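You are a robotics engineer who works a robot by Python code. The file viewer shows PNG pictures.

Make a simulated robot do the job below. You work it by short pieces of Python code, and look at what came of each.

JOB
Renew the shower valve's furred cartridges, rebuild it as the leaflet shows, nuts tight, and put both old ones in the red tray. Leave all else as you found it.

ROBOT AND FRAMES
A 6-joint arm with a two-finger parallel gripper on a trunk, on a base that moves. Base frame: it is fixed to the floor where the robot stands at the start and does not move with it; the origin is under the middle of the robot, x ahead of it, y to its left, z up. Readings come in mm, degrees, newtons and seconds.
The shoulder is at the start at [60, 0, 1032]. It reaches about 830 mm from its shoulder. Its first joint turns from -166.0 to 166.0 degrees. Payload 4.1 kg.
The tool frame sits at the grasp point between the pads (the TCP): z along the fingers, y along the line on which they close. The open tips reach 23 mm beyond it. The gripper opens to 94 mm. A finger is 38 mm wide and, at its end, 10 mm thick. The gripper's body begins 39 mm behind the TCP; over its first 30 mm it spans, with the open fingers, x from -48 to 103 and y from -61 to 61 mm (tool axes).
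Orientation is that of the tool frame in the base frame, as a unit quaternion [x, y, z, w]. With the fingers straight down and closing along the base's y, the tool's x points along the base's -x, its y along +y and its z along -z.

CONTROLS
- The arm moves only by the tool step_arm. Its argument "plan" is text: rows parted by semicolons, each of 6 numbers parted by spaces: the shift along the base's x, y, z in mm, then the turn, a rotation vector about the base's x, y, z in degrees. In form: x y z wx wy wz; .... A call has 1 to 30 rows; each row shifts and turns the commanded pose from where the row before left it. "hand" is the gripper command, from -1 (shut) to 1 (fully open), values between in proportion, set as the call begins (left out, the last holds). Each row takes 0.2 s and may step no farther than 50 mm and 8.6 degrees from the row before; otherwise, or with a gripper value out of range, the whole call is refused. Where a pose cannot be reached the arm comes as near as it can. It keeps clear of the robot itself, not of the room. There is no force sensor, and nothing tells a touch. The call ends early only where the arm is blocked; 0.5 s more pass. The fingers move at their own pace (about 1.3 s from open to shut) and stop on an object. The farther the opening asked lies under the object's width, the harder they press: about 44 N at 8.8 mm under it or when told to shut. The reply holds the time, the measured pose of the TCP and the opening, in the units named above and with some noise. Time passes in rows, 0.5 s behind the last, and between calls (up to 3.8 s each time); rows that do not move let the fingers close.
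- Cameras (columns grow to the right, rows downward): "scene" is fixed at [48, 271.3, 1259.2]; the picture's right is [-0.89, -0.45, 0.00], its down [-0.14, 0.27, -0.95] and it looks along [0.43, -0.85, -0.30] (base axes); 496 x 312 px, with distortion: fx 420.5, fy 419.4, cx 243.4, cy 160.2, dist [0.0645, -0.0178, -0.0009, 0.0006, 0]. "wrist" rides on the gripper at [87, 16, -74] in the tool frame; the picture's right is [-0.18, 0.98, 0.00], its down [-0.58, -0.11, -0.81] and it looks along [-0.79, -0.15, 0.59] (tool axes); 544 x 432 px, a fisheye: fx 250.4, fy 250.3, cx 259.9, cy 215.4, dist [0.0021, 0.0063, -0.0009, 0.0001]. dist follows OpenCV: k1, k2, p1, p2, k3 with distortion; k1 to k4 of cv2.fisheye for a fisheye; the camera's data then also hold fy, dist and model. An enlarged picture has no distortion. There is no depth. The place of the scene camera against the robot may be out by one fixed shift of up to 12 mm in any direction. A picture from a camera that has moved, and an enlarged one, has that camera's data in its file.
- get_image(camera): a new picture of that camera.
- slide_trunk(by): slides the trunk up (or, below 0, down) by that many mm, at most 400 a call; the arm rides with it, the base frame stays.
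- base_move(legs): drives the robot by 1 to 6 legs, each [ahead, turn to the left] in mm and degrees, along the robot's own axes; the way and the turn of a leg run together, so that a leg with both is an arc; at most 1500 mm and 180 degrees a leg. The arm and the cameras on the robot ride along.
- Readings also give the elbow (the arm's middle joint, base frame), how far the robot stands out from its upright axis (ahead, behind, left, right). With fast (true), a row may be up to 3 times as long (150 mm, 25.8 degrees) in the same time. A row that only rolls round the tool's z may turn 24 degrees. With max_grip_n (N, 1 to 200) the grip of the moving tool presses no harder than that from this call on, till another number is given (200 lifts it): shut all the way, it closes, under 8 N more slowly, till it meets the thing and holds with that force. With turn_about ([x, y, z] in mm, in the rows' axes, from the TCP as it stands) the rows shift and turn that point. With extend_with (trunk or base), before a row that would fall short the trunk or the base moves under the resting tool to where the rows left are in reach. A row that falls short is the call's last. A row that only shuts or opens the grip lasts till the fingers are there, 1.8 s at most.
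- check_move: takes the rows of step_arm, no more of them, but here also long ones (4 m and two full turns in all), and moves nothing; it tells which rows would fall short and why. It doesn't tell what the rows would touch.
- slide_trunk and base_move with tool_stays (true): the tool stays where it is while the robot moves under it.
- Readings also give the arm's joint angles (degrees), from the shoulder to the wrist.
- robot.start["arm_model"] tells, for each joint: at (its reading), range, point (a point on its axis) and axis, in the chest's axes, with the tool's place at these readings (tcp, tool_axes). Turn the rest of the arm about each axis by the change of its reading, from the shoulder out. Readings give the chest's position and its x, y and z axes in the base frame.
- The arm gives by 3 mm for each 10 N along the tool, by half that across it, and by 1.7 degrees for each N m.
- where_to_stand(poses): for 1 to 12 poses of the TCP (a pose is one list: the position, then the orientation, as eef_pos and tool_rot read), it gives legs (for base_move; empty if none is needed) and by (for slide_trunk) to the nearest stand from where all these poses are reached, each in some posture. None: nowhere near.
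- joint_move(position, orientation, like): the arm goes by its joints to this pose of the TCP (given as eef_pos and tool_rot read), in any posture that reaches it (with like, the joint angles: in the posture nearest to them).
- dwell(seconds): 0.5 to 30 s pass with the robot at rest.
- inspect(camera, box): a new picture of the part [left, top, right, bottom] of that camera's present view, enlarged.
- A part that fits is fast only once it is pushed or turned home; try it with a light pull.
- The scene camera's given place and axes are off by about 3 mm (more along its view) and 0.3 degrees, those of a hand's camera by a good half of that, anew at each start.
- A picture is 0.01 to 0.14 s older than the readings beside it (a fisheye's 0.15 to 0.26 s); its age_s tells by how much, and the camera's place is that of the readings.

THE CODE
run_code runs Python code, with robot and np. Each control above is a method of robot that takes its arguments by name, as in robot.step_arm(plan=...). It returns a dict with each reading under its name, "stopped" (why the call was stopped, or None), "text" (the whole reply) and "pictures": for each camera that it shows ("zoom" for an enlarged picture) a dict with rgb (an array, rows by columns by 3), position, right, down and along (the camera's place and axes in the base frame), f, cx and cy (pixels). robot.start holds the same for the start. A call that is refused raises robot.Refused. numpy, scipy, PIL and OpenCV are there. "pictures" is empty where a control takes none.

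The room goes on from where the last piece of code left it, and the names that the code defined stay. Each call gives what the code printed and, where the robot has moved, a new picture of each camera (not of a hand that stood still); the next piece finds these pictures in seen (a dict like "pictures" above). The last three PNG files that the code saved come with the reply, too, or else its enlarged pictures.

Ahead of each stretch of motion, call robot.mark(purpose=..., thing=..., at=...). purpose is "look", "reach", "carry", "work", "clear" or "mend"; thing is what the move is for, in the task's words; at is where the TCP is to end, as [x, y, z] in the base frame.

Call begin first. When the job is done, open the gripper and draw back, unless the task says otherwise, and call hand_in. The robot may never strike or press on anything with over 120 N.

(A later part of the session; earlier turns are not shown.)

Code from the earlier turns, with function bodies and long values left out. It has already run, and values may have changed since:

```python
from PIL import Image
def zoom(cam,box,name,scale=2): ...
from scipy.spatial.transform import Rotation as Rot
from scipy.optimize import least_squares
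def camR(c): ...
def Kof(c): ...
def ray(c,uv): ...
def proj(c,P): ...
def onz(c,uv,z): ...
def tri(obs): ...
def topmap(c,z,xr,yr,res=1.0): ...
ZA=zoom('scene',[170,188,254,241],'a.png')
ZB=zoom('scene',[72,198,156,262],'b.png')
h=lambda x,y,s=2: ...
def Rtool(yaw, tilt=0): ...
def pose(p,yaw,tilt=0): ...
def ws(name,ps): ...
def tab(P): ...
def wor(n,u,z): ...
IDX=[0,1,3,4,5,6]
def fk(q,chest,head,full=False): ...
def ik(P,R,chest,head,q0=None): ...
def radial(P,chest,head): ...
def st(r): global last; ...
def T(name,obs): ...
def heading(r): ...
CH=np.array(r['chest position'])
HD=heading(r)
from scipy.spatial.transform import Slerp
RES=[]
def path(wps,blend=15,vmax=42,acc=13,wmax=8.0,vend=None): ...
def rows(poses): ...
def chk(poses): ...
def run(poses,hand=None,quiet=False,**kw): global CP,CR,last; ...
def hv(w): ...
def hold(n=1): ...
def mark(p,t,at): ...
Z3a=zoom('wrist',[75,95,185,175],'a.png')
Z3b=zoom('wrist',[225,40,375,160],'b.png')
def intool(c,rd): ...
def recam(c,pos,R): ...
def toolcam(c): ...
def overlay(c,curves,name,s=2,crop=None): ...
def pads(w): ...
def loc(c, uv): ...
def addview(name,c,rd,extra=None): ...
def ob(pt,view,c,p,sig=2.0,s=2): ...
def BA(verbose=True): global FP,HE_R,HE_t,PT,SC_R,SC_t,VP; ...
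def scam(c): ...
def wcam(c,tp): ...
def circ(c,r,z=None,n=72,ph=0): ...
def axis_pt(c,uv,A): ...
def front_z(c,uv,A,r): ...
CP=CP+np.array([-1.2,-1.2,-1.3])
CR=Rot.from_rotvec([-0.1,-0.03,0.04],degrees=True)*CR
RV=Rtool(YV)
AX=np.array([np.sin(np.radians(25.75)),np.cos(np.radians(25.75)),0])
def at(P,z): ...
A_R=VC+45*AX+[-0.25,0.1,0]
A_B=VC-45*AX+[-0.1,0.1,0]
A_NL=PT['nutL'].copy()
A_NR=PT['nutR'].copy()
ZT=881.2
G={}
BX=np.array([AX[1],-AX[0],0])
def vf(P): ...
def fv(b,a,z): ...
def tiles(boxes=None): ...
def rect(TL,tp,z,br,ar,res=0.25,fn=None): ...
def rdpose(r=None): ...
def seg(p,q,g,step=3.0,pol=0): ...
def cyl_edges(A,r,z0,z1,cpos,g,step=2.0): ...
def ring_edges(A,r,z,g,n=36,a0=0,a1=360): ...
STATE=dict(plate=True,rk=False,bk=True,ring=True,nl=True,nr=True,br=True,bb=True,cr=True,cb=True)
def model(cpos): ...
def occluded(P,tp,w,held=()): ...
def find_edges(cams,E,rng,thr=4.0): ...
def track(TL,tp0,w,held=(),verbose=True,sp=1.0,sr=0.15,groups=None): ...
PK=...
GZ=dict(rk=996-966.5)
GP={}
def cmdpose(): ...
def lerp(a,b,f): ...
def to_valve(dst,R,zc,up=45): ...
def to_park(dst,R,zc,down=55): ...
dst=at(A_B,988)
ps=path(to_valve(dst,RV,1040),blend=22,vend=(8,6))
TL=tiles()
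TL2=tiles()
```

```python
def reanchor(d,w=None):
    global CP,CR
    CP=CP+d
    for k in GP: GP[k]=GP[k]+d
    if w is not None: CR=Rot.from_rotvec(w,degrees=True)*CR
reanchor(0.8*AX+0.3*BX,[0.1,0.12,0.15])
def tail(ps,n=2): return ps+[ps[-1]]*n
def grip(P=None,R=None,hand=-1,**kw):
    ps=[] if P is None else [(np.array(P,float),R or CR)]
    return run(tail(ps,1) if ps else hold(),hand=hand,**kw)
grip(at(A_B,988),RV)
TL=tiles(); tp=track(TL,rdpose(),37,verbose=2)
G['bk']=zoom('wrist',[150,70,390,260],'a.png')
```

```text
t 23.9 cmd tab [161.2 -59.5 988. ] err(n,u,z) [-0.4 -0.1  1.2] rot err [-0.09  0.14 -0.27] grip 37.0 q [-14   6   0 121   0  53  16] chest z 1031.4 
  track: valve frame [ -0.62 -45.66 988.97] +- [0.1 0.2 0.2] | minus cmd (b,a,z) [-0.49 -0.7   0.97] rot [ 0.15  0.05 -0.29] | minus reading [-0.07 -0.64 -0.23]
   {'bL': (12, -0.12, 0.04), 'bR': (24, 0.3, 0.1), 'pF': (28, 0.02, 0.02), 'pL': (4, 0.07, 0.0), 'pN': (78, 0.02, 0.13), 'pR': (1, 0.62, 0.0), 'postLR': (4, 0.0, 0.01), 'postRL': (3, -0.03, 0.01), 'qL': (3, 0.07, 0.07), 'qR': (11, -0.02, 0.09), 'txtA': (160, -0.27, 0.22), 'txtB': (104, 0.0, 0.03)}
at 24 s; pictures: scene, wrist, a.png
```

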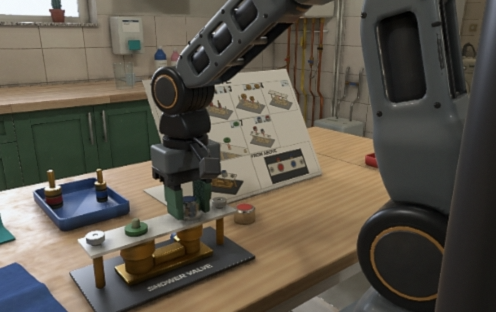

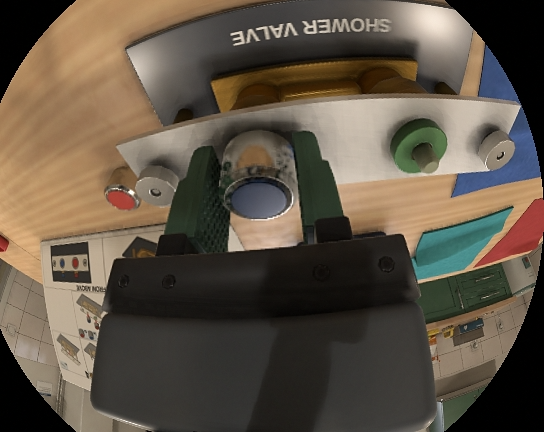

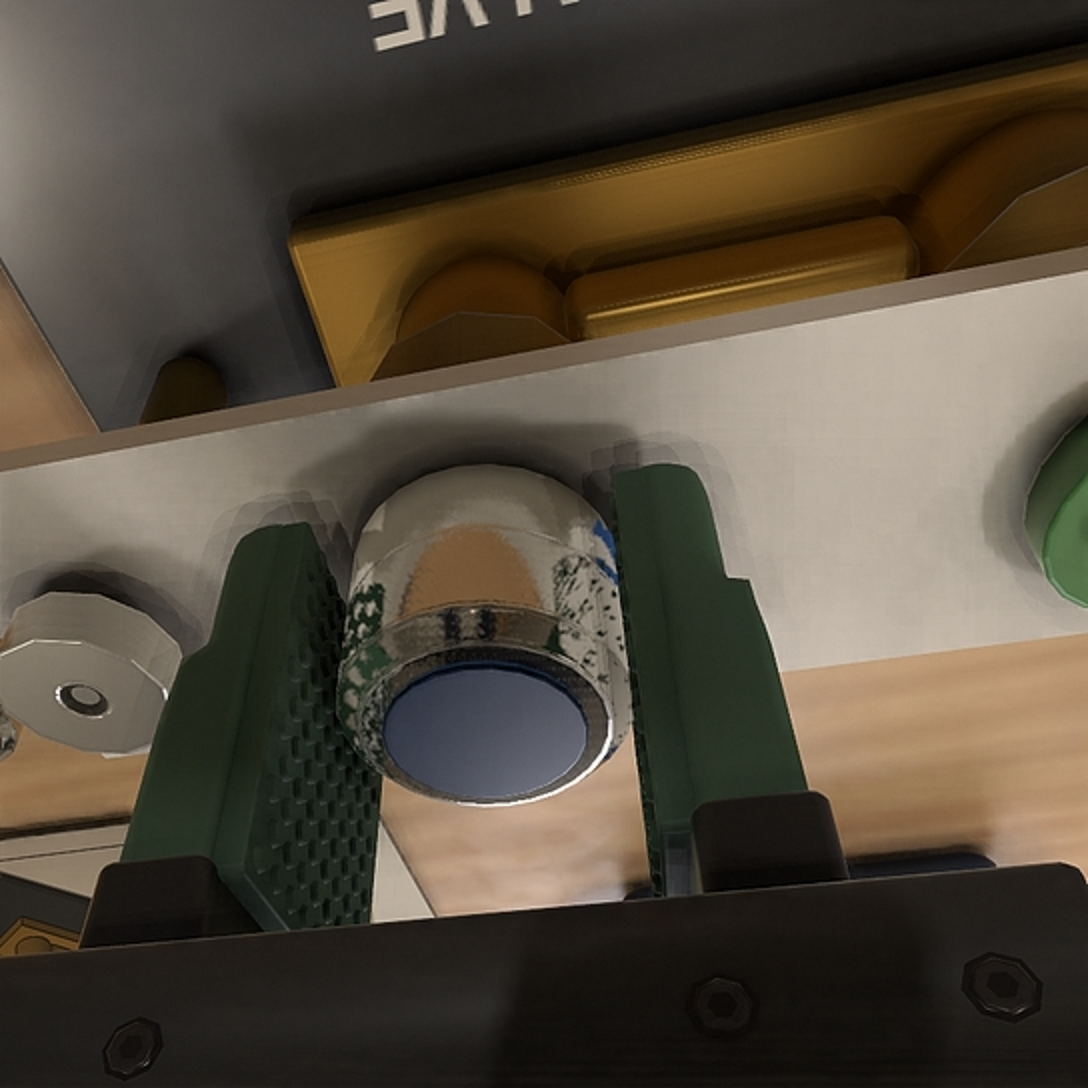

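```python
SETS=[dict(TL=TL,tp=tp,w=37,held=[],state=dict(STATE),cmd=cmdpose(),rd=rdpose())]
GZ['bk']=989-958.5
mark('work','blue knob',at(A_B,1003))
run(path([(at(A_B,1003),RV)],vmax=6,acc=4))
assert last['grip_width']>35 and RES[-1]['e'][2]>-4
STATE['bk']=False
dst=at(PK['bk'],ZT+GZ['bk']-0.8)
mark('carry','blue knob',dst)
ps=path(to_park(dst,RV,1032,down=70),blend=22,vend=(8,5)); print([vf(p).round().astype(int).tolist() for p,_ in ps])
run(tail(ps,1)); GP['bk']=CP.copy()
G['bk_down']=zoom('wrist',[150,70,390,260],'x.png',1)
mark('clear','blue knob',CP+[0,0,45])
run(hold(),hand=hv(52))
G['bk_rel']=zoom('wrist',[150,70,390,260],'x.png',1)
Image.fromarray(np.hstack([G['bk_down']['rgb'],G['bk_rel']['rgb']])).save('x.png')
ZS4=zoom('scene',[110,205,210,260],'b.png')
```

```text
t 25.0 cmd tab [ 161.2  -59.5 1003. ] err(n,u,z) [-0.1  0.6 -1.3] rot err [-0.09  0.14 -0.27] grip 37.0 q [-14   5   0 120   0  56  16] chest z 1031.4 
[[0, -45, 1010], [1, -49, 1028], [9, -79, 1032], [21, -118, 1032], [32, -158, 1031], [42, -195, 1018], [53, -232, 1003], [63, -269, 988], [69, -288, 960], [69, -288, 934], [69, -288, 920], [69, -288, 915], [69, -288, 911]]
t 28.0 cmd tab [ 222.  -305.   910.9] err(n,u,z) [-0.2  1.4 -0.7] rot err [-0.   -0.   -0.27] grip 37.0 q [ 22  26   0 107   0  46 -19] chest z 1031.4 
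t 28.8 cmd tab [ 222.  -305.   910.9] err(n,u,z) [-0.2  1.4 -0.7] rot err [-0.   -0.   -0.27] grip 52.0 q [ 22  26   0 107   0  46 -19] chest z 1031.4
at 29 s; pictures: scene, wrist, x.png, b.png
```

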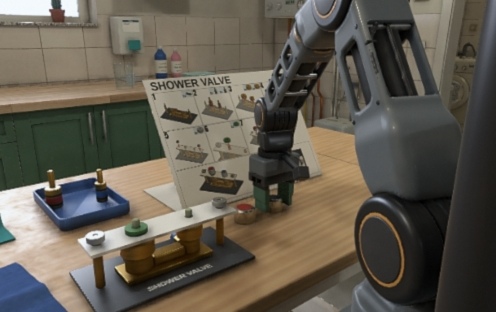

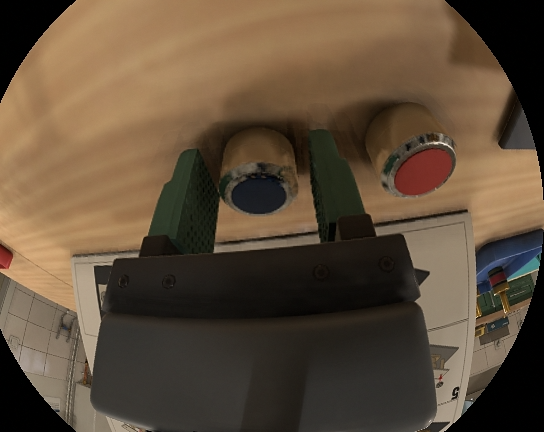

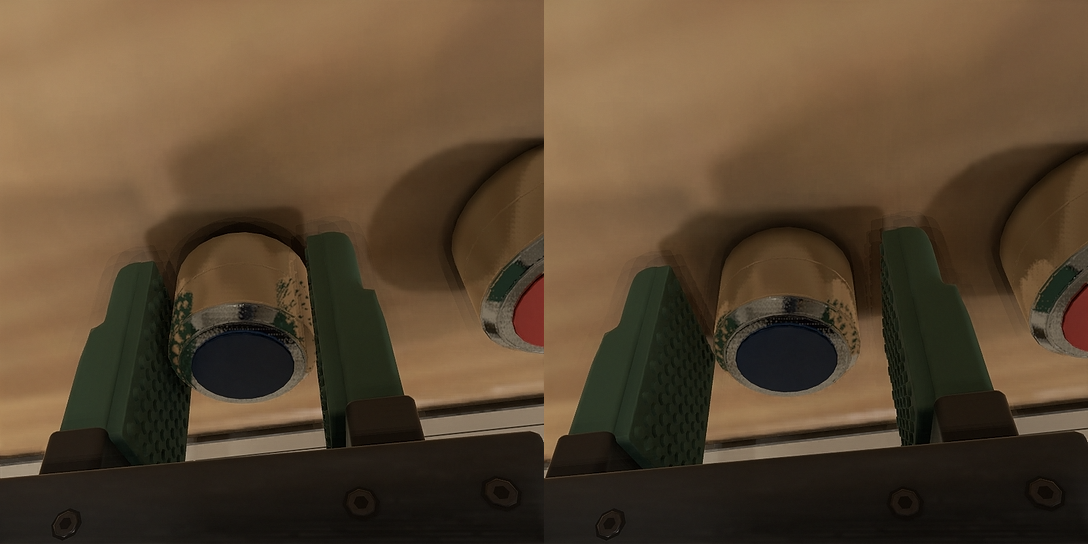

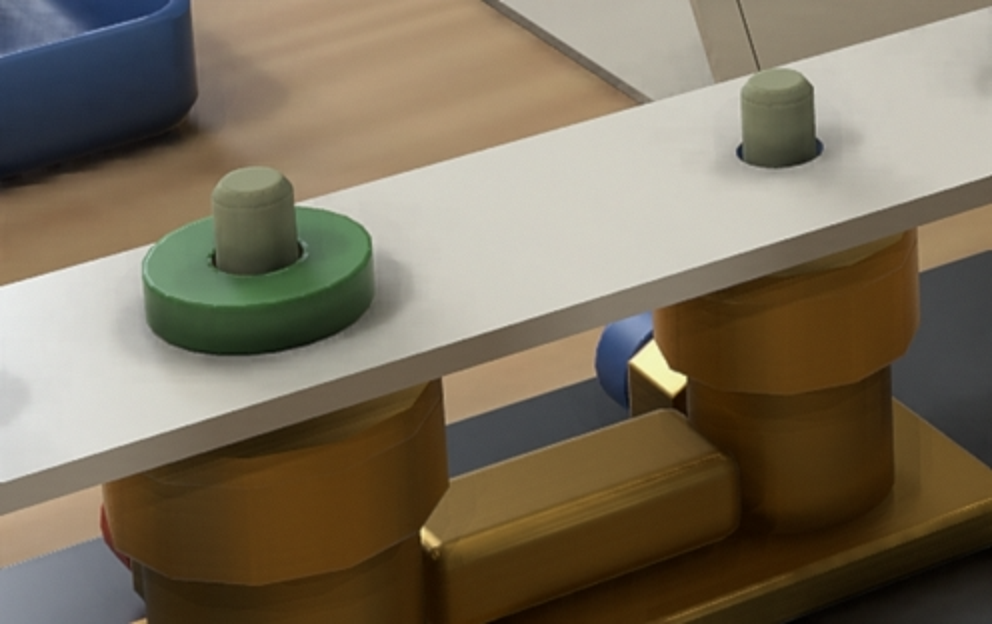

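```python
W4=seen['wrist']; R4=last
ZS5=zoom('scene',[222,178,306,231],'a.png')
Z4=zoom('wrist',[215,90,470,235],'b.png')
```

```text
at 29 s; pictures: a.png, b.png
```

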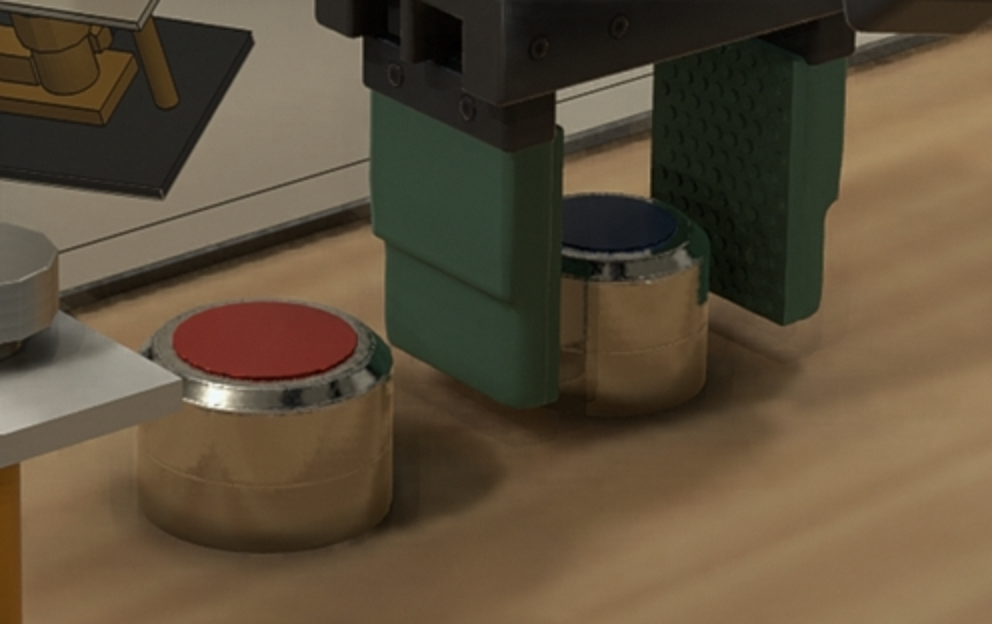

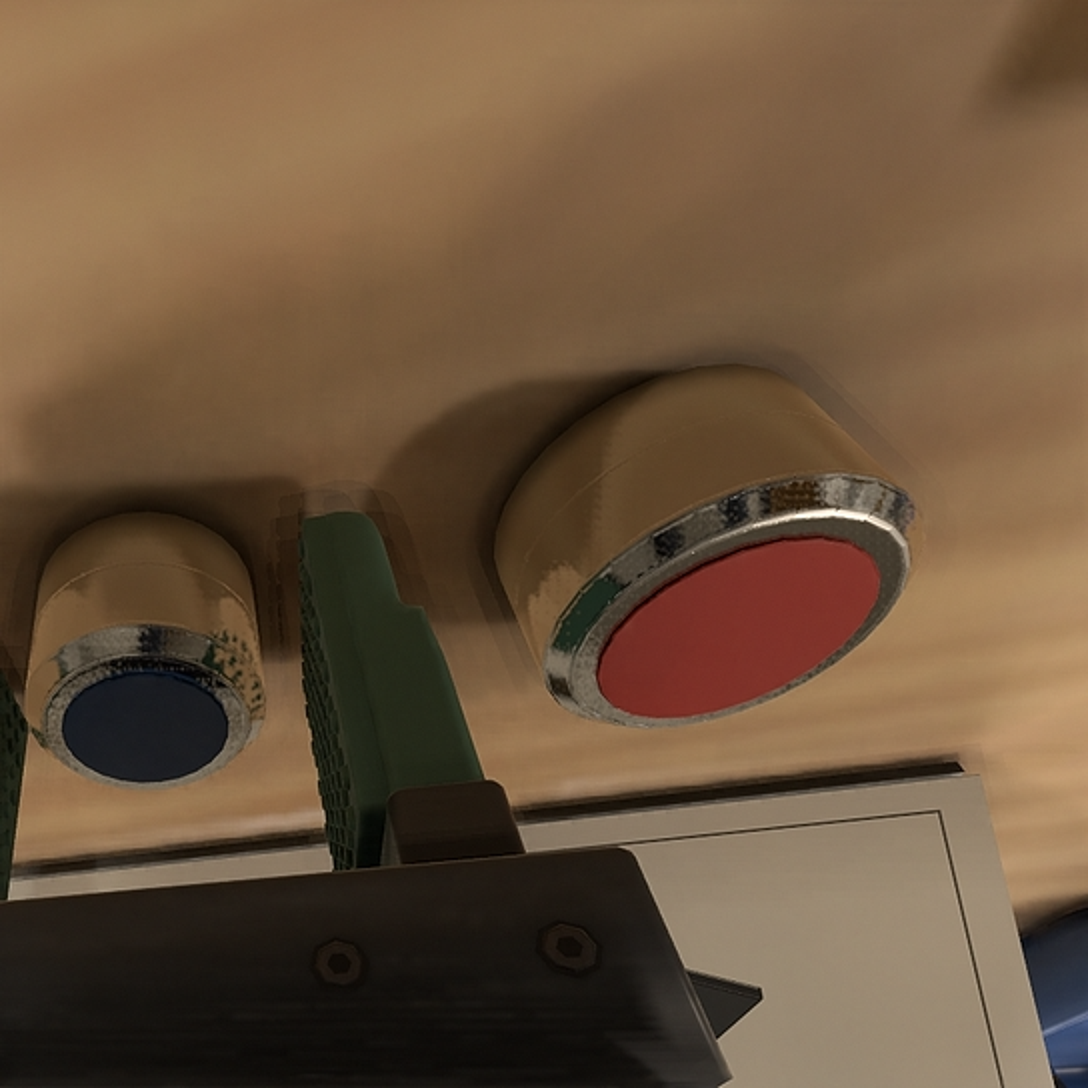

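```python
def fit_circle(cams,C,r,free=(0,1,2,3),rngs=(3,1.5,0.7),arc=(0,360),axis=None,thr=3.0,verbose=False):
    x=np.r_[C,r].astype(float); free=list(free)
    Rm=np.eye(3) if axis is None else Rot.align_vectors([axis],[[0,0,1]])[0].as_matrix()
    a=np.radians(np.linspace(arc[0],arc[1],48,endpoint=False)); U=np.stack([np.cos(a),np.sin(a),0*a],1)@Rm.T; Tn=np.stack([-np.sin(a),np.cos(a),0*a],1)@Rm.T
    for rng in rngs:
        E=[(x[:3]+x[3]*u,t,'c',0) for u,t in zip(U,Tn)]; Fs=[(c,find_edges([c],E,rng,thr)) for c in cams]
        def f(y,raw=False):
            xx=x.copy(); xx[free]=y; o=[]
            for c,F in Fs:
                if not F: continue
                k=[i for i,_,_ in F]; P=xx[:3]+xx[3]*U[k]; D=np.array([d for _,d,_ in F])@camR(c).T
                N=np.cross(Tn[k],P-c['position']); N/=np.linalg.norm(N,axis=1)[:,None]; o.append(np.sum(N*D,1)*np.linalg.norm(P-c['position'],axis=1))
            return np.concatenate(o)
        s=least_squares(f,x[free],loss='cauchy',f_scale=max(0.12,rng/5)); x[free]=s.x
    if verbose: print('   circle n',len(s.fun),'mad %.2f'%np.median(abs(s.fun)))
    return x
x=fit_circle([scam(ZB),wcam(Z3b,VP['W3'])],PT['rk'],15,verbose=True); print('red on valve',vf(x[:3]),x[3]); r_rk=x[3]
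x=fit_circle([scam(ZA),wcam(Z3a,VP['W3'])],PT['bk'],12.5,verbose=True); print('blue on valve',vf(x[:3]),x[3]); r_bk=x[3]
tp4=(0.5*(rdpose()[0]+CP),CR.as_matrix())
x=fit_circle([scam(ZS5),wcam(Z4,tp4)],at(PK['rk'],909.5),r_rk,verbose=True); print('red parked',tab(x[:3]),x[3])
x=fit_circle([scam(ZS5),wcam(Z4,tp4)],at(PK['bk'],909.5),r_bk,verbose=True); print('blue parked',tab(x[:3]),x[3])
for k,r_,z0 in [('rk_open',r_rk,0),('rk',r_rk,0),('rk_down',r_rk,0),('rk_rel',r_rk,3),('bk_open',r_bk,2),('bk',r_bk,0),('bk_down',r_bk,0),('bk_rel',r_bk,2)]:
    print(k,fit_circle([toolcam(G[k])],[0,0,z0],r_,free=(0,1,2)))
tip=tp4[0]+tp4[1]@(FP['tipN']*[1,-1,1]+[0,-26,0]); print(proj(scam(ZS5),tip)*2+0.5,'seen (786,325)')
print('red bottom',front_z(scam(ZS5),h(264,552),PK['rk'],21.5))
```

```text
circle n 84 mad 0.19
red on valve [  1.29  45.33 997.14] 16.811098770986536
   circle n 96 mad 0.09
blue on valve [ -0.12 -45.07 988.57] 15.660371758637373
   circle n 88 mad 0.16
red parked [ 219.78 -223.26  908.94] 16.374203578127773
   circle n 70 mad 0.18
blue parked [ 219.86 -304.68  909.15] 14.176760491884178
rk_open [ 2.67  0.52 -1.24 16.81]
rk [-2.9  -0.97  1.99 16.81]
rk_down [ 7.42  0.43 -4.27 16.81]
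rk_rel [ 6.68  1.06 -0.9  16.81]
bk_open [-2.28 -2.74  4.33 15.66]
bk [-2.79 -0.55  2.47 15.66]
bk_down [-4.5  -1.07  4.73 15.66]
bk_rel [-5.78 -1.26  8.35 15.66]
[777.96 325.47] seen (786,325)
red bottom 878.3341400733042
at 29 s; pictures: none, as the robot has not moved
```

```python
ZT=878.7
dst=at(A_R,982.6)
mark('reach','green ring',dst)
ps=path(to_valve(dst,RV,1022),blend=20,vend=(8,5)); print([vf(p).round().astype(int).tolist() for p,_ in ps])
run(tail(ps,2),hand=hv(52))
TL=tiles(); tp=track(TL,cmdpose(),52,verbose=2)
SETS.append(dict(TL=TL,tp=tp,w=52,held=[],state=dict(STATE),cmd=cmdpose(),rd=rdpose()))
G['ring_open']=zoom('wrist',[180,80,340,220],'a.png',1)
```

```text
[[69, -288, 918], [69, -288, 937], [66, -275, 963], [58, -239, 981], [51, -204, 1000], [44, -168, 1018], [35, -128, 1022], [27, -88, 1022], [19, -48, 1022], [11, -7, 1022], [3, 30, 1022], [0, 45, 1005], [0, 45, 992], [0, 45, 987], [0, 45, 983]]
t 32.3 cmd tab [163.9  30.4 982.6] err(n,u,z) [ 0.7 -1.2  0.7] rot err [-0.   -0.   -0.27] grip 52.0 q [-26  12   0 115   0  54  28] chest z 1031.4 
  track: valve frame [ -0.54  43.14 983.98] +- [0.2 0.1 0.1] | minus cmd (b,a,z) [-0.27 -1.84  1.38] rot [ 0.17 -0.05 -0.28] | minus reading [-0.27 -1.84  1.38]
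   {'bL': (24, -0.28, 0.08), 'bR': (24, -0.02, 0.1), 'pF': (32, -0.04, 0.02), 'pL': (9, 0.08, 0.01), 'pN': (72, 0.01, 0.09), 'postLR': (4, 0.02, 0.01), 'postRL': (5, 0.44, 0.0), 'qL': (12, 0.27, 0.09), 'qR': (7, -0.21, 0.17), 'txtA': (160, 0.01, 0.03), 'txtB': (104, 0.0, 0.03)}
at 32 s; pictures: scene, wrist, a.png
```

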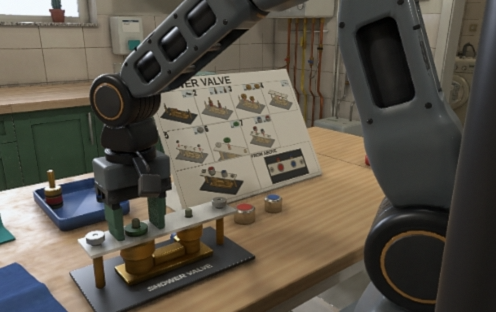

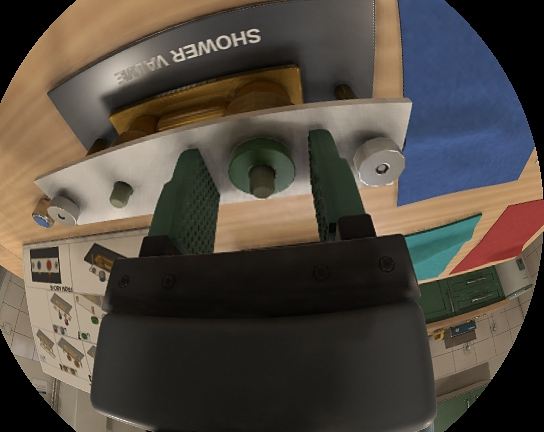

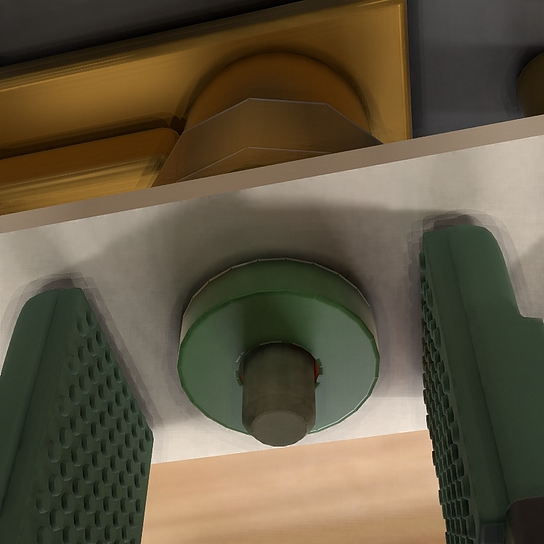

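```python
grip(CP+1.5*AX+[0,0,-1.0])
TL=tiles(); tp=track(TL,rdpose(),33,verbose=1)
G['ring']=zoom('wrist',[180,80,340,220],'a.png',1)
GZ['ring']=tp[0][2]-958.5; print(GZ)
assert 30<last['grip_width']<35
STATE['ring']=False
dst=at(PK['ring'],ZT+GZ['ring']-1.2)
mark('carry','green ring',dst)
ps=path([(at(CP,1000),None)],vmax=7,acc=5)[:-1]
CPs=CP.copy(); ps=path([(at(CP,1028),None)]+to_park(dst,RV,1028,down=65)[1:],blend=18,acc=9,vend=(8,5)); print([vf(p).round().astype(int).tolist() for p,_ in ps])
run(tail(ps,1)); GP['ring']=CP.copy()
G['ring_down']=zoom('wrist',[180,80,340,220],'x.png',1)
Image.fromarray(np.hstack([G['ring']['rgb'],G['ring_down']['rgb']])).save('a.png')
z=zoom('scene',[240,178,324,231],'x.png',1)
```

```text
t 33.4 cmd tab [164.   31.9 981.6] err(n,u,z) [0.1 0.4 0.8] rot err [-0.11  0.03 -0.27] grip 32.6 q [-26  12   0 114   0  54  29] chest z 1031.4 
  track: valve frame [ -0.35  45.86 983.09] +- [0.2 0.1 0.2] | minus cmd (b,a,z) [-0.08 -0.62  1.49] rot [ 0.09 -0.02 -0.39] | minus reading [-0.2  -1.03  0.69]
{'rk': 29.5, 'bk': 30.5, 'ring': np.float64(24.59281213200302)}
[[0, 46, 986], [0, 46, 999], [0, 45, 1020], [4, 19, 1028], [11, -18, 1028], [18, -57, 1028], [25, -97, 1028], [32, -137, 1028], [38, -176, 1023], [45, -215, 1012], [52, -253, 1000], [58, -291, 989], [65, -329, 977], [70, -360, 964], [71, -363, 938], [71, -363, 920], [71, -363, 911], [71, -363, 906], [71, -363, 902]]
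t 37.5 cmd tab [ 222.  -380.   902.1] err(n,u,z) [-0.4  0.8  1.8] rot err [-0.14 -0.09 -0.38] grip 32.6 q [ 30  32   0 100   0  48 -28] chest z 1031.5
at 38 s; pictures: scene, wrist, a.png, x.png
```

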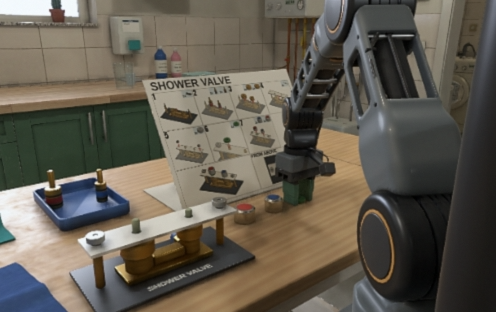

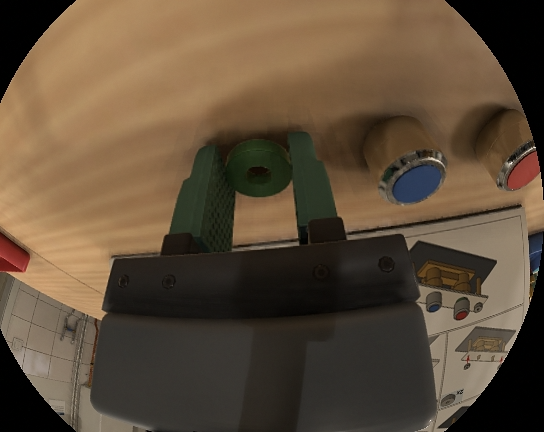

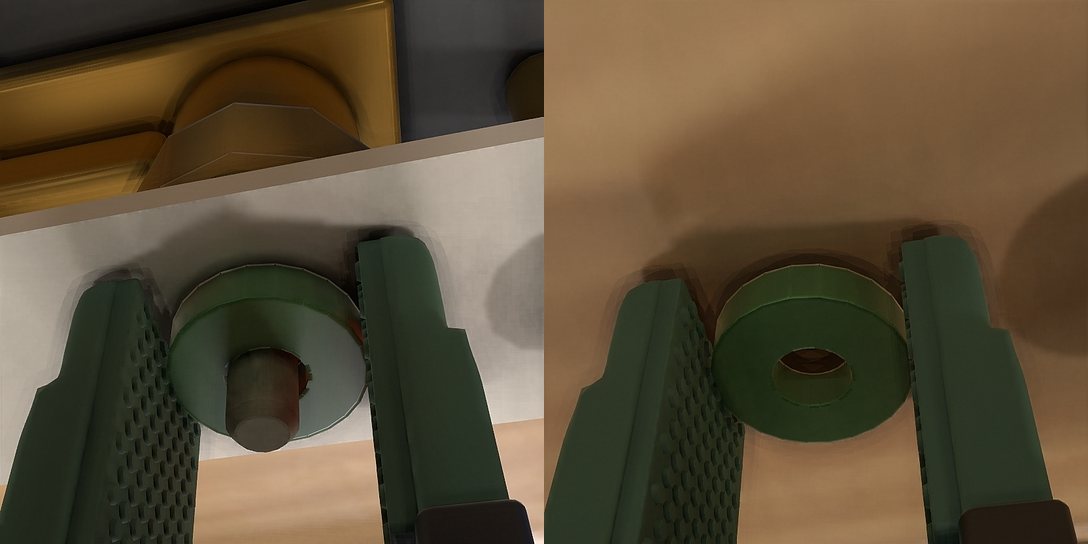

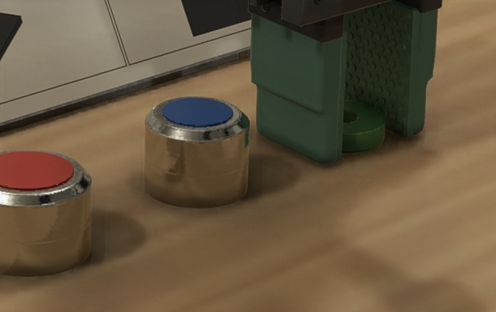

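```python
def phase12(c,px,z,A=None):
    P=onz(c,np.array([h(*p) for p in px]),z); C=P.mean(0) if A is None else A; d=P-at(C,z); a=np.arctan2(d[:,1],d[:,0])
    m=np.exp(12j*a).mean(); return round(float(np.degrees(np.angle(m))/12),1),round(float(abs(m)),2),np.hypot(d[:,0],d[:,1]).mean().round(2),vf(at(C,z))
print(phase12(wcam(Z3b,VP['W3']),[(748,503),(815,478),(875,483),(912,521),(917,581),(889,641),(838,686),(778,708),(723,703),(689,671),(677,620),(699,556)],972.4))
print(phase12(wcam(Z3a,VP['W3']),[(265,620),(296,599),(360,604),(427,632),(481,676),(505,719),(501,753),(466,771),(412,768),(351,746),(297,706),(265,659)],972.4))
def armhead(P): return radial(P,CH,HD)[0]
print(armhead(A_NL),armhead(A_NR),armhead(A_R),armhead(A_B))
c=scam(ZS4); print('stems',axis_pt(c,h(253,179),A_R),axis_pt(c,h(778,80),A_B))
```

```text
(2.5, 0.99, np.float64(12.77), array([  0.17, 104.81, 972.4 ]))
(4.1, 0.98, np.float64(12.61), array([   0.24, -104.92,  972.4 ]))
9.518248521747278 -20.089308737813273 2.3477611041205644 -10.47895167907444
stems (-0.33094263628533227, 979.2741970037695) (-0.20666925395116728, 971.03279445116)
at 38 s; pictures: none, as the robot has not moved
```

```python
mark('clear','green ring',CP+[0,0,45])
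run(hold(),hand=hv(44))
G['ring_rel']=zoom('wrist',[180,80,340,220],'x.png',1)
YAW=-160.9
dst=at(A_NR,983.0); Rd=Rtool(YAW)
mark('reach','right thumb nut',dst)
a=CP.copy()
ps=path([(a+[0,0,45],None),(at(lerp(a,dst,0.5),1005),Rtool(-90)),(at(dst,1022),Rd),(dst,Rd)],blend=20,wmax=8.4,vend=(8,5)); print([vf(p).round().astype(int).tolist() for p,_ in ps]); chk(ps)
run(tail(ps,1))
TL=tiles(); tp=track(TL,rdpose(),44,verbose=2,sp=1.5)
SETS.append(dict(TL=TL,tp=tp,w=44,held=[],state=dict(STATE),cmd=cmdpose(),rd=rdpose()))
G['nr_open']=zoom('wrist',[180,80,340,220],'a.png',1)
Image.fromarray(np.hstack([G['ring_rel']['rgb'],G['nr_open']['rgb']])).save('x.png')
```

```text
t 38.3 cmd tab [ 222.  -380.   902.1] err(n,u,z) [-0.6  0.8  1.6] rot err [-0.25 -0.06 -0.38] grip 43.5 q [ 30  32   0 100   0  48 -28] chest z 1031.4 
[[71, -363, 909], [71, -363, 927], [69, -356, 950], [65, -340, 957], [60, -324, 965], [56, -308, 972], [51, -292, 979], [47, -275, 987], [42, -259, 994], [38, -243, 1001], [34, -227, 1006], [30, -213, 1008], [26, -198, 1010], [21, -183, 1012], [17, -168, 1014], [13, -154, 1016], [9, -139, 1018], [5, -124, 1019], [2, -111, 1021], [0, -105, 1005], [0, -105, 992], [0, -105, 987], [0, -105, 983]]
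23 rows: every row is in reach
t 43.4 cmd tab [ 159.4 -119.4  983. ] err(n,u,z) [ 0.7  1.  -0.1] rot err [-0.15  0.21 -0.34] grip 43.5 q [ -4   4   0 124   0  52 142] chest z 1031.4 
  track: valve frame [  -0.   -105.26  982.87] +- [0.3 0.2 0.3] | minus cmd (b,a,z) [-0.01 -0.32 -0.13] rot [-0.09  0.26 -0.4 ] | minus reading [-0.67 -1.32 -0.03]
   {'bR': (22, -0.03, 0.02), 'pF': (46, -0.04, 0.05), 'pN': (42, -0.05, 0.04), 'pR': (2, 0.59, 0.0), 'qR': (8, 0.16, 0.01)}
at 43 s; pictures: scene, wrist, a.png, x.png
```

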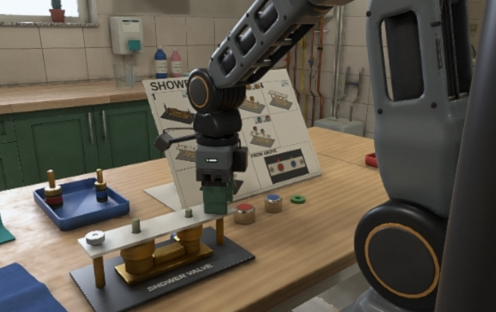

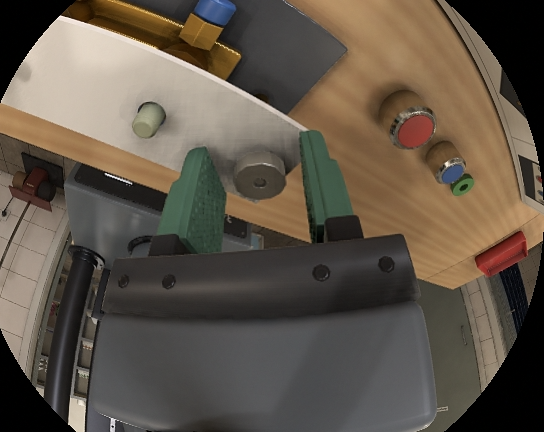

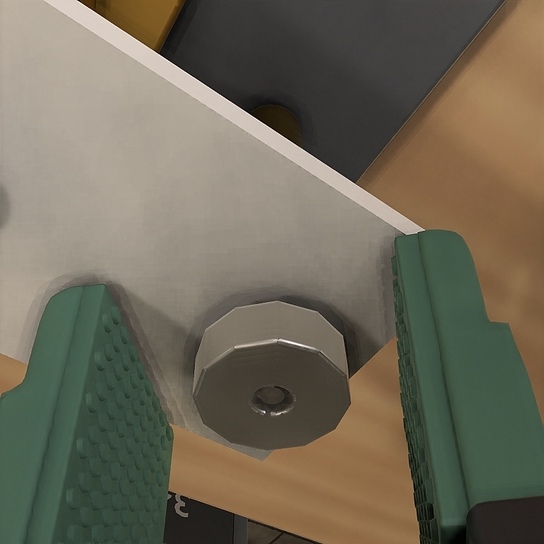

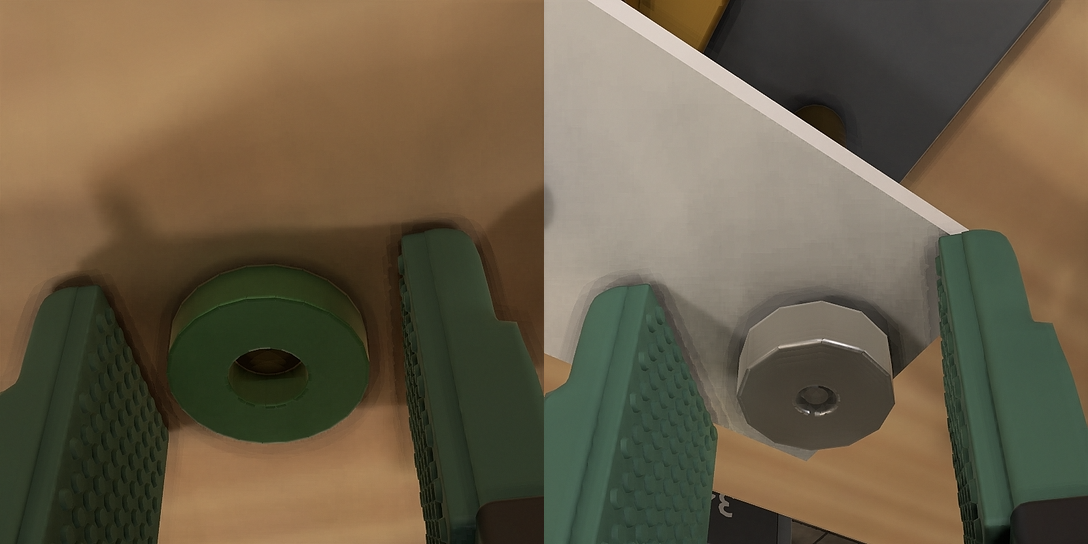

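```python
print(onz(toolcam(G['nr_open']),(272,399),10.4))
def roll(deg,dz=0,wmax=23.5,acc=7,wend=None):
    D=abs(deg); s=np.linspace(0,D,2000); v=np.maximum(np.minimum(wmax,np.minimum(np.sqrt(2*acc*s),np.sqrt(2*acc*(D-s)))),1.0)
    t=np.r_[0,np.cumsum(np.diff(s)/((v[1:]+v[:-1])/2))]; N=max(1,int(np.ceil(t[-1]))); a=np.interp(np.linspace(0,t[-1],N+1)[1:],t,s)/D
    return [(CP+[0,0,dz*f],Rot.from_euler('z',deg*f,degrees=True)*CR) for f in a]
def nutpic(name=None):
    z=robot.inspect(camera='wrist',box=[215,125,305,215])['pictures']['zoom']
    if name: Image.fromarray(z['rgb']).save(name)
    return z
def side(zs,name):
    H=max(z['rgb'].shape[0] for z in zs); Image.fromarray(np.hstack([np.pad(z['rgb'],((0,H-z['rgb'].shape[0]),(0,0),(0,0))) for z in zs])).save(name)
grip()
n0=nutpic()
mark('work','right thumb nut',CP)
run(roll(45,0.2,wmax=14)); YAW+=45
n1=nutpic(); side([n0,n1],'a.png')
```

```text
[ 0.45  0.63 10.4 ]
t 44.4 cmd tab [ 159.4 -119.4  983. ] err(n,u,z) [0.2 0.1 1. ] rot err [-0.15  0.21 -0.34] grip 24.9 q [ -4   5   0 124   0  52 142] chest z 1031.4 
t 45.9 cmd tab [ 159.4 -119.4  983.2] err(n,u,z) [0.2 0.1 0.9] rot err [-0.35 -0.09 -0.34] grip 24.9 q [ -4   4   0 124   0  52  96] chest z 1031.4
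at 46 s; pictures: scene, wrist, a.png
```

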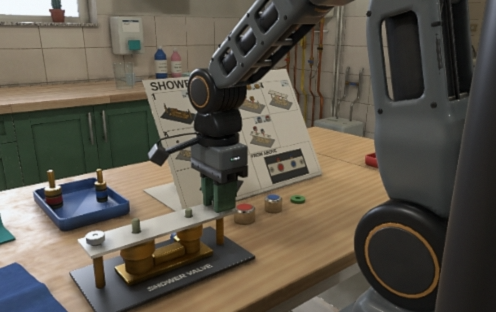

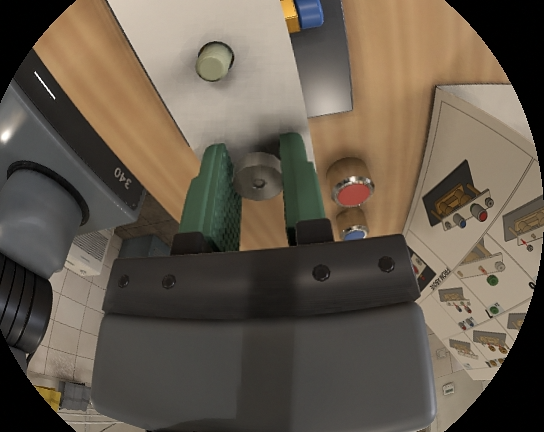

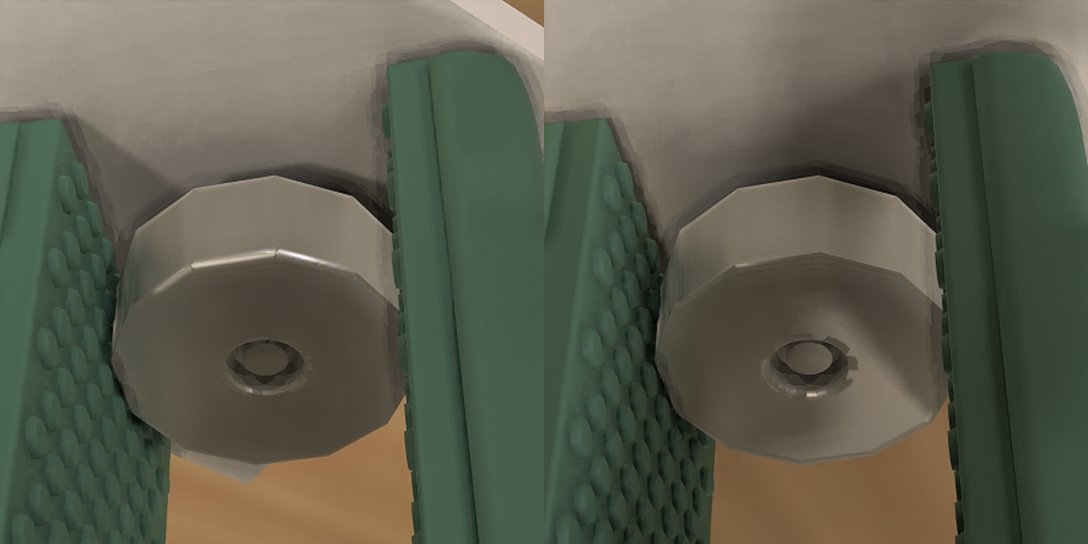

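```python
run(roll(262,1.5)); YAW+=262
n2=nutpic(); side([n0,n2],'a.png')
TL=tiles(); tp=track(TL,rdpose(),25,verbose=2,sp=1.5)
SETS.append(dict(TL=TL,tp=tp,w=25,held=[],state=dict(STATE),cmd=cmdpose(),rd=rdpose()))
z=zoom('scene',[185,175,255,219],'b.png')
```

```text
t 49.7 cmd tab [ 159.4 -119.4  984.7] err(n,u,z) [ 0.   0.5 -0.5] rot err [-0.12  0.4  -0.29] grip 24.9 q [  -4    5    0  124    0   52 -166] chest z 1031.4 
  track: valve frame [  -1.77 -104.39  984.  ] +- [0.3 0.2 0.6] | minus cmd (b,a,z) [-1.77  0.56 -0.7 ] rot [-0.19  0.44 -0.32] | minus reading [-1.8   0.08 -0.2 ]
   {'bL': (9, 0.01, 0.03), 'pF': (59, 0.01, 0.02), 'pL': (1, -0.31, 0.0), 'pN': (1, 0.04, 0.0), 'pR': (4, 0.01, 0.01)}
at 50 s; pictures: scene, wrist, a.png, b.png
```

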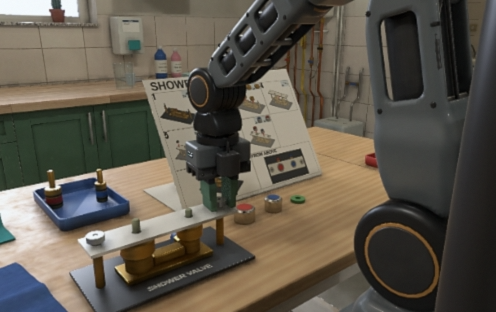

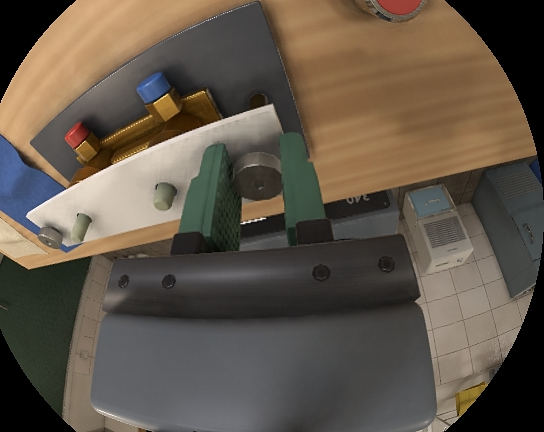

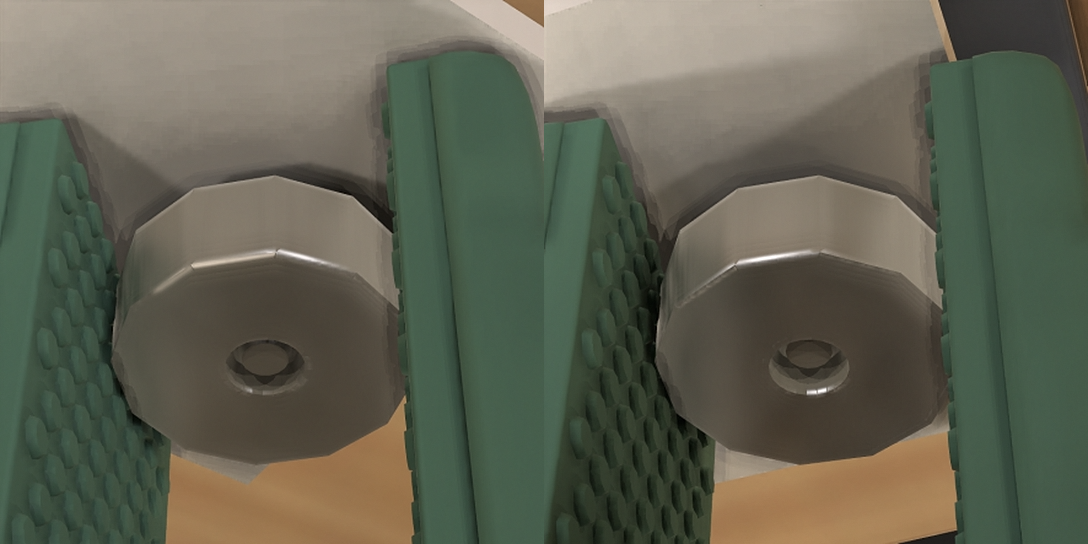

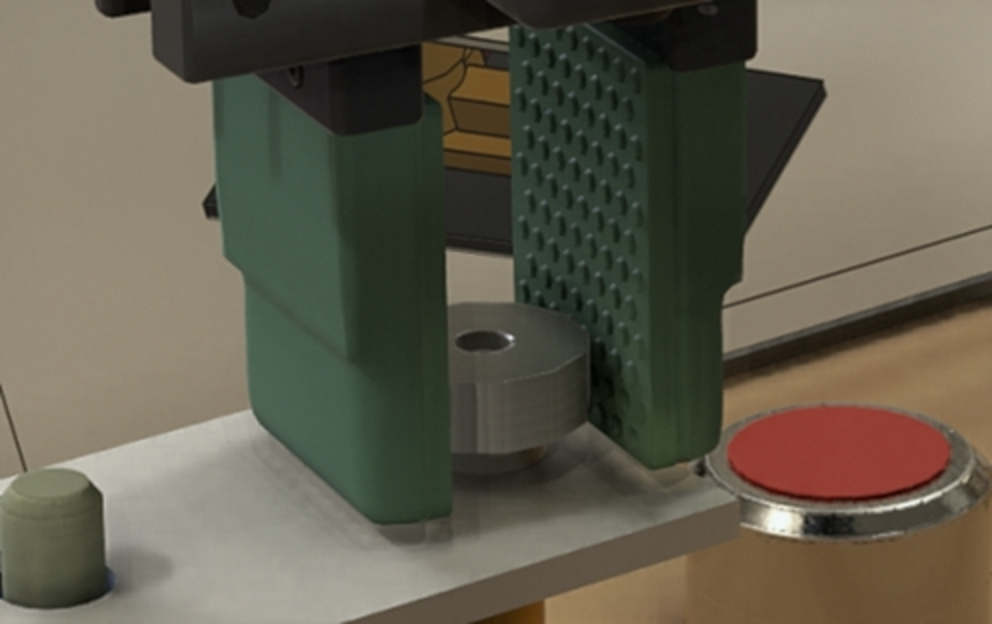

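```python
run(tail([(CP+[0,0,1.5],CR),(CP+[0,0,3],CR)],1))
n3=nutpic(); side([n2,n3],'a.png')
```

```text
t 50.4 cmd tab [ 159.4 -119.4  987.7] err(n,u,z) [ 0.   0.5 -3.5] rot err [-0.01  0.36 -0.4 ] grip 24.9 q [  -4    4    0  124    0   52 -166] chest z 1031.5
at 50 s; pictures: scene, wrist, a.png
```

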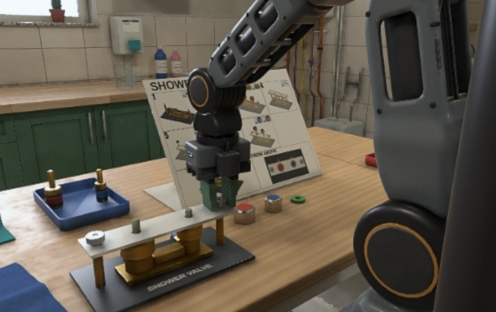

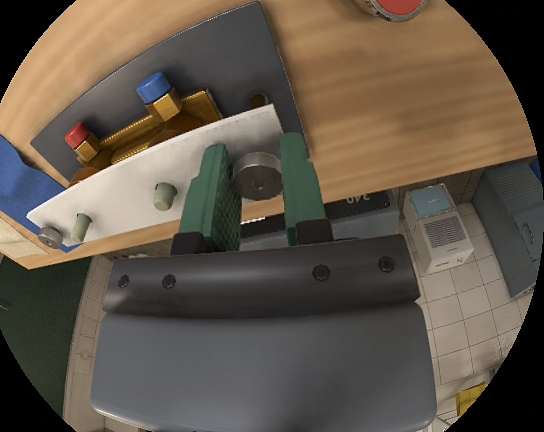

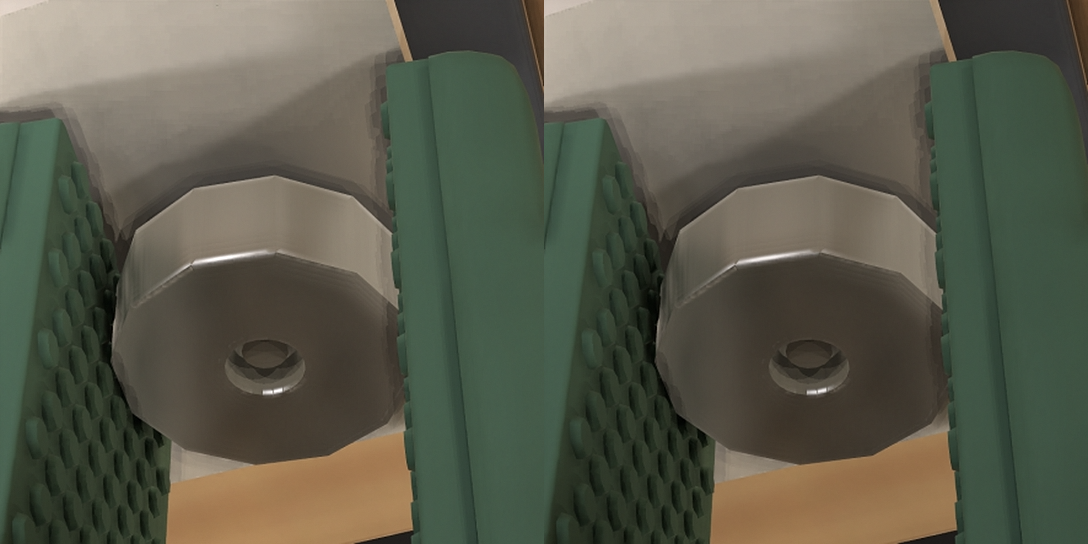

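```python
def rollz(deg,dz_first,dz_lin,nfirst=4,**kw):
    ps=roll(deg,dz_lin,**kw)
    return [(p+[0,0,dz_first*min(1,(i+1)/nfirst)],R) for i,(p,R) in enumerate(ps)]
def unscrew_stroke(zgrip,wopen,pitch,pull=3.5,deg=330):
    global YAW
    run(hold()+rollz(-deg,zgrip-CP[2],0),hand=hv(wopen),quiet=True)
    run(hold()+rollz(deg,pull,pitch*deg/360,nfirst=8),hand=-1)
TURN={'nr':307}
unscrew_stroke(983.3,36,1.0); TURN['nr']+=330
n4=nutpic(); side([n3,n4],'a.png')
```

```text
t 60.5 cmd tab [ 159.4 -119.4  987.7] err(n,u,z) [ 1.4  0.8 -1.7] rot err [-0.19  0.18 -0.18] grip 23.1 q [  -4    4    0  124    0   52 -166] chest z 1032.1
at 60 s; pictures: scene, wrist, a.png
```

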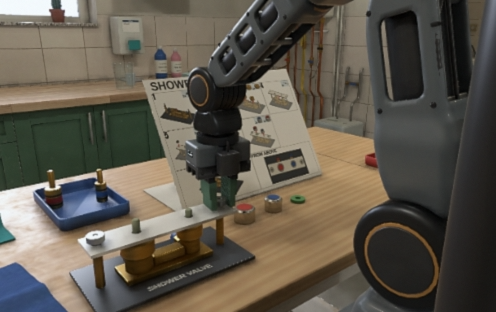

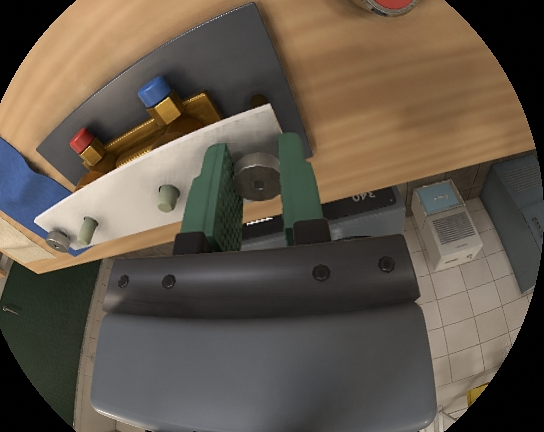

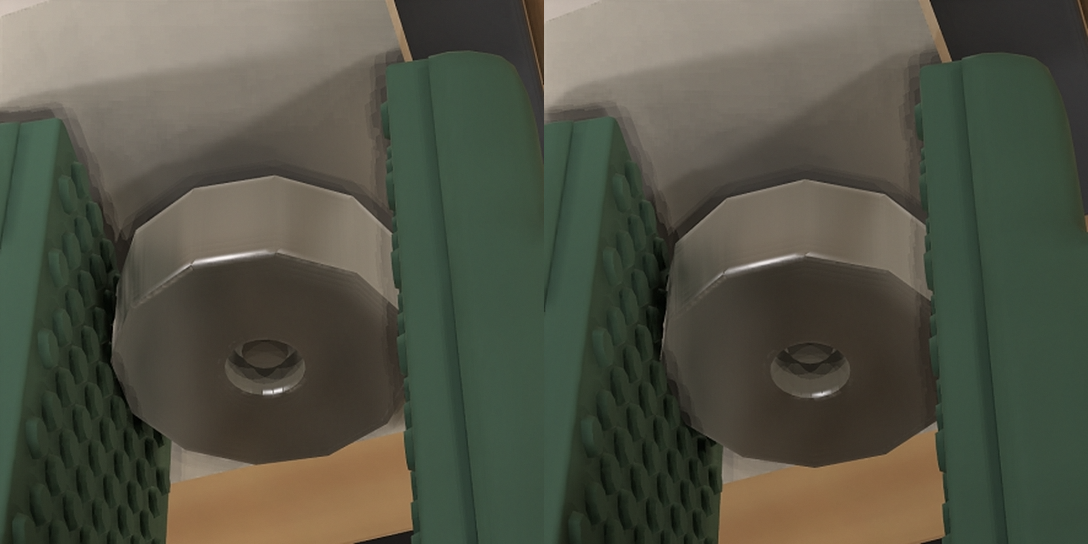

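```python
run(tail([(CP+[0,0,1.5],CR),(CP+[0,0,3],CR)],1))
n5=nutpic(); side([n4,n5],'a.png')
```

```text
t 61.1 cmd tab [ 159.4 -119.4  990.7] err(n,u,z) [ 1.6  0.3 -4.3] rot err [-0.15  0.29 -0.29] grip 23.1 q [  -4    4    0  123    0   52 -165] chest z 1032.0
at 61 s; pictures: scene, wrist, a.png
```

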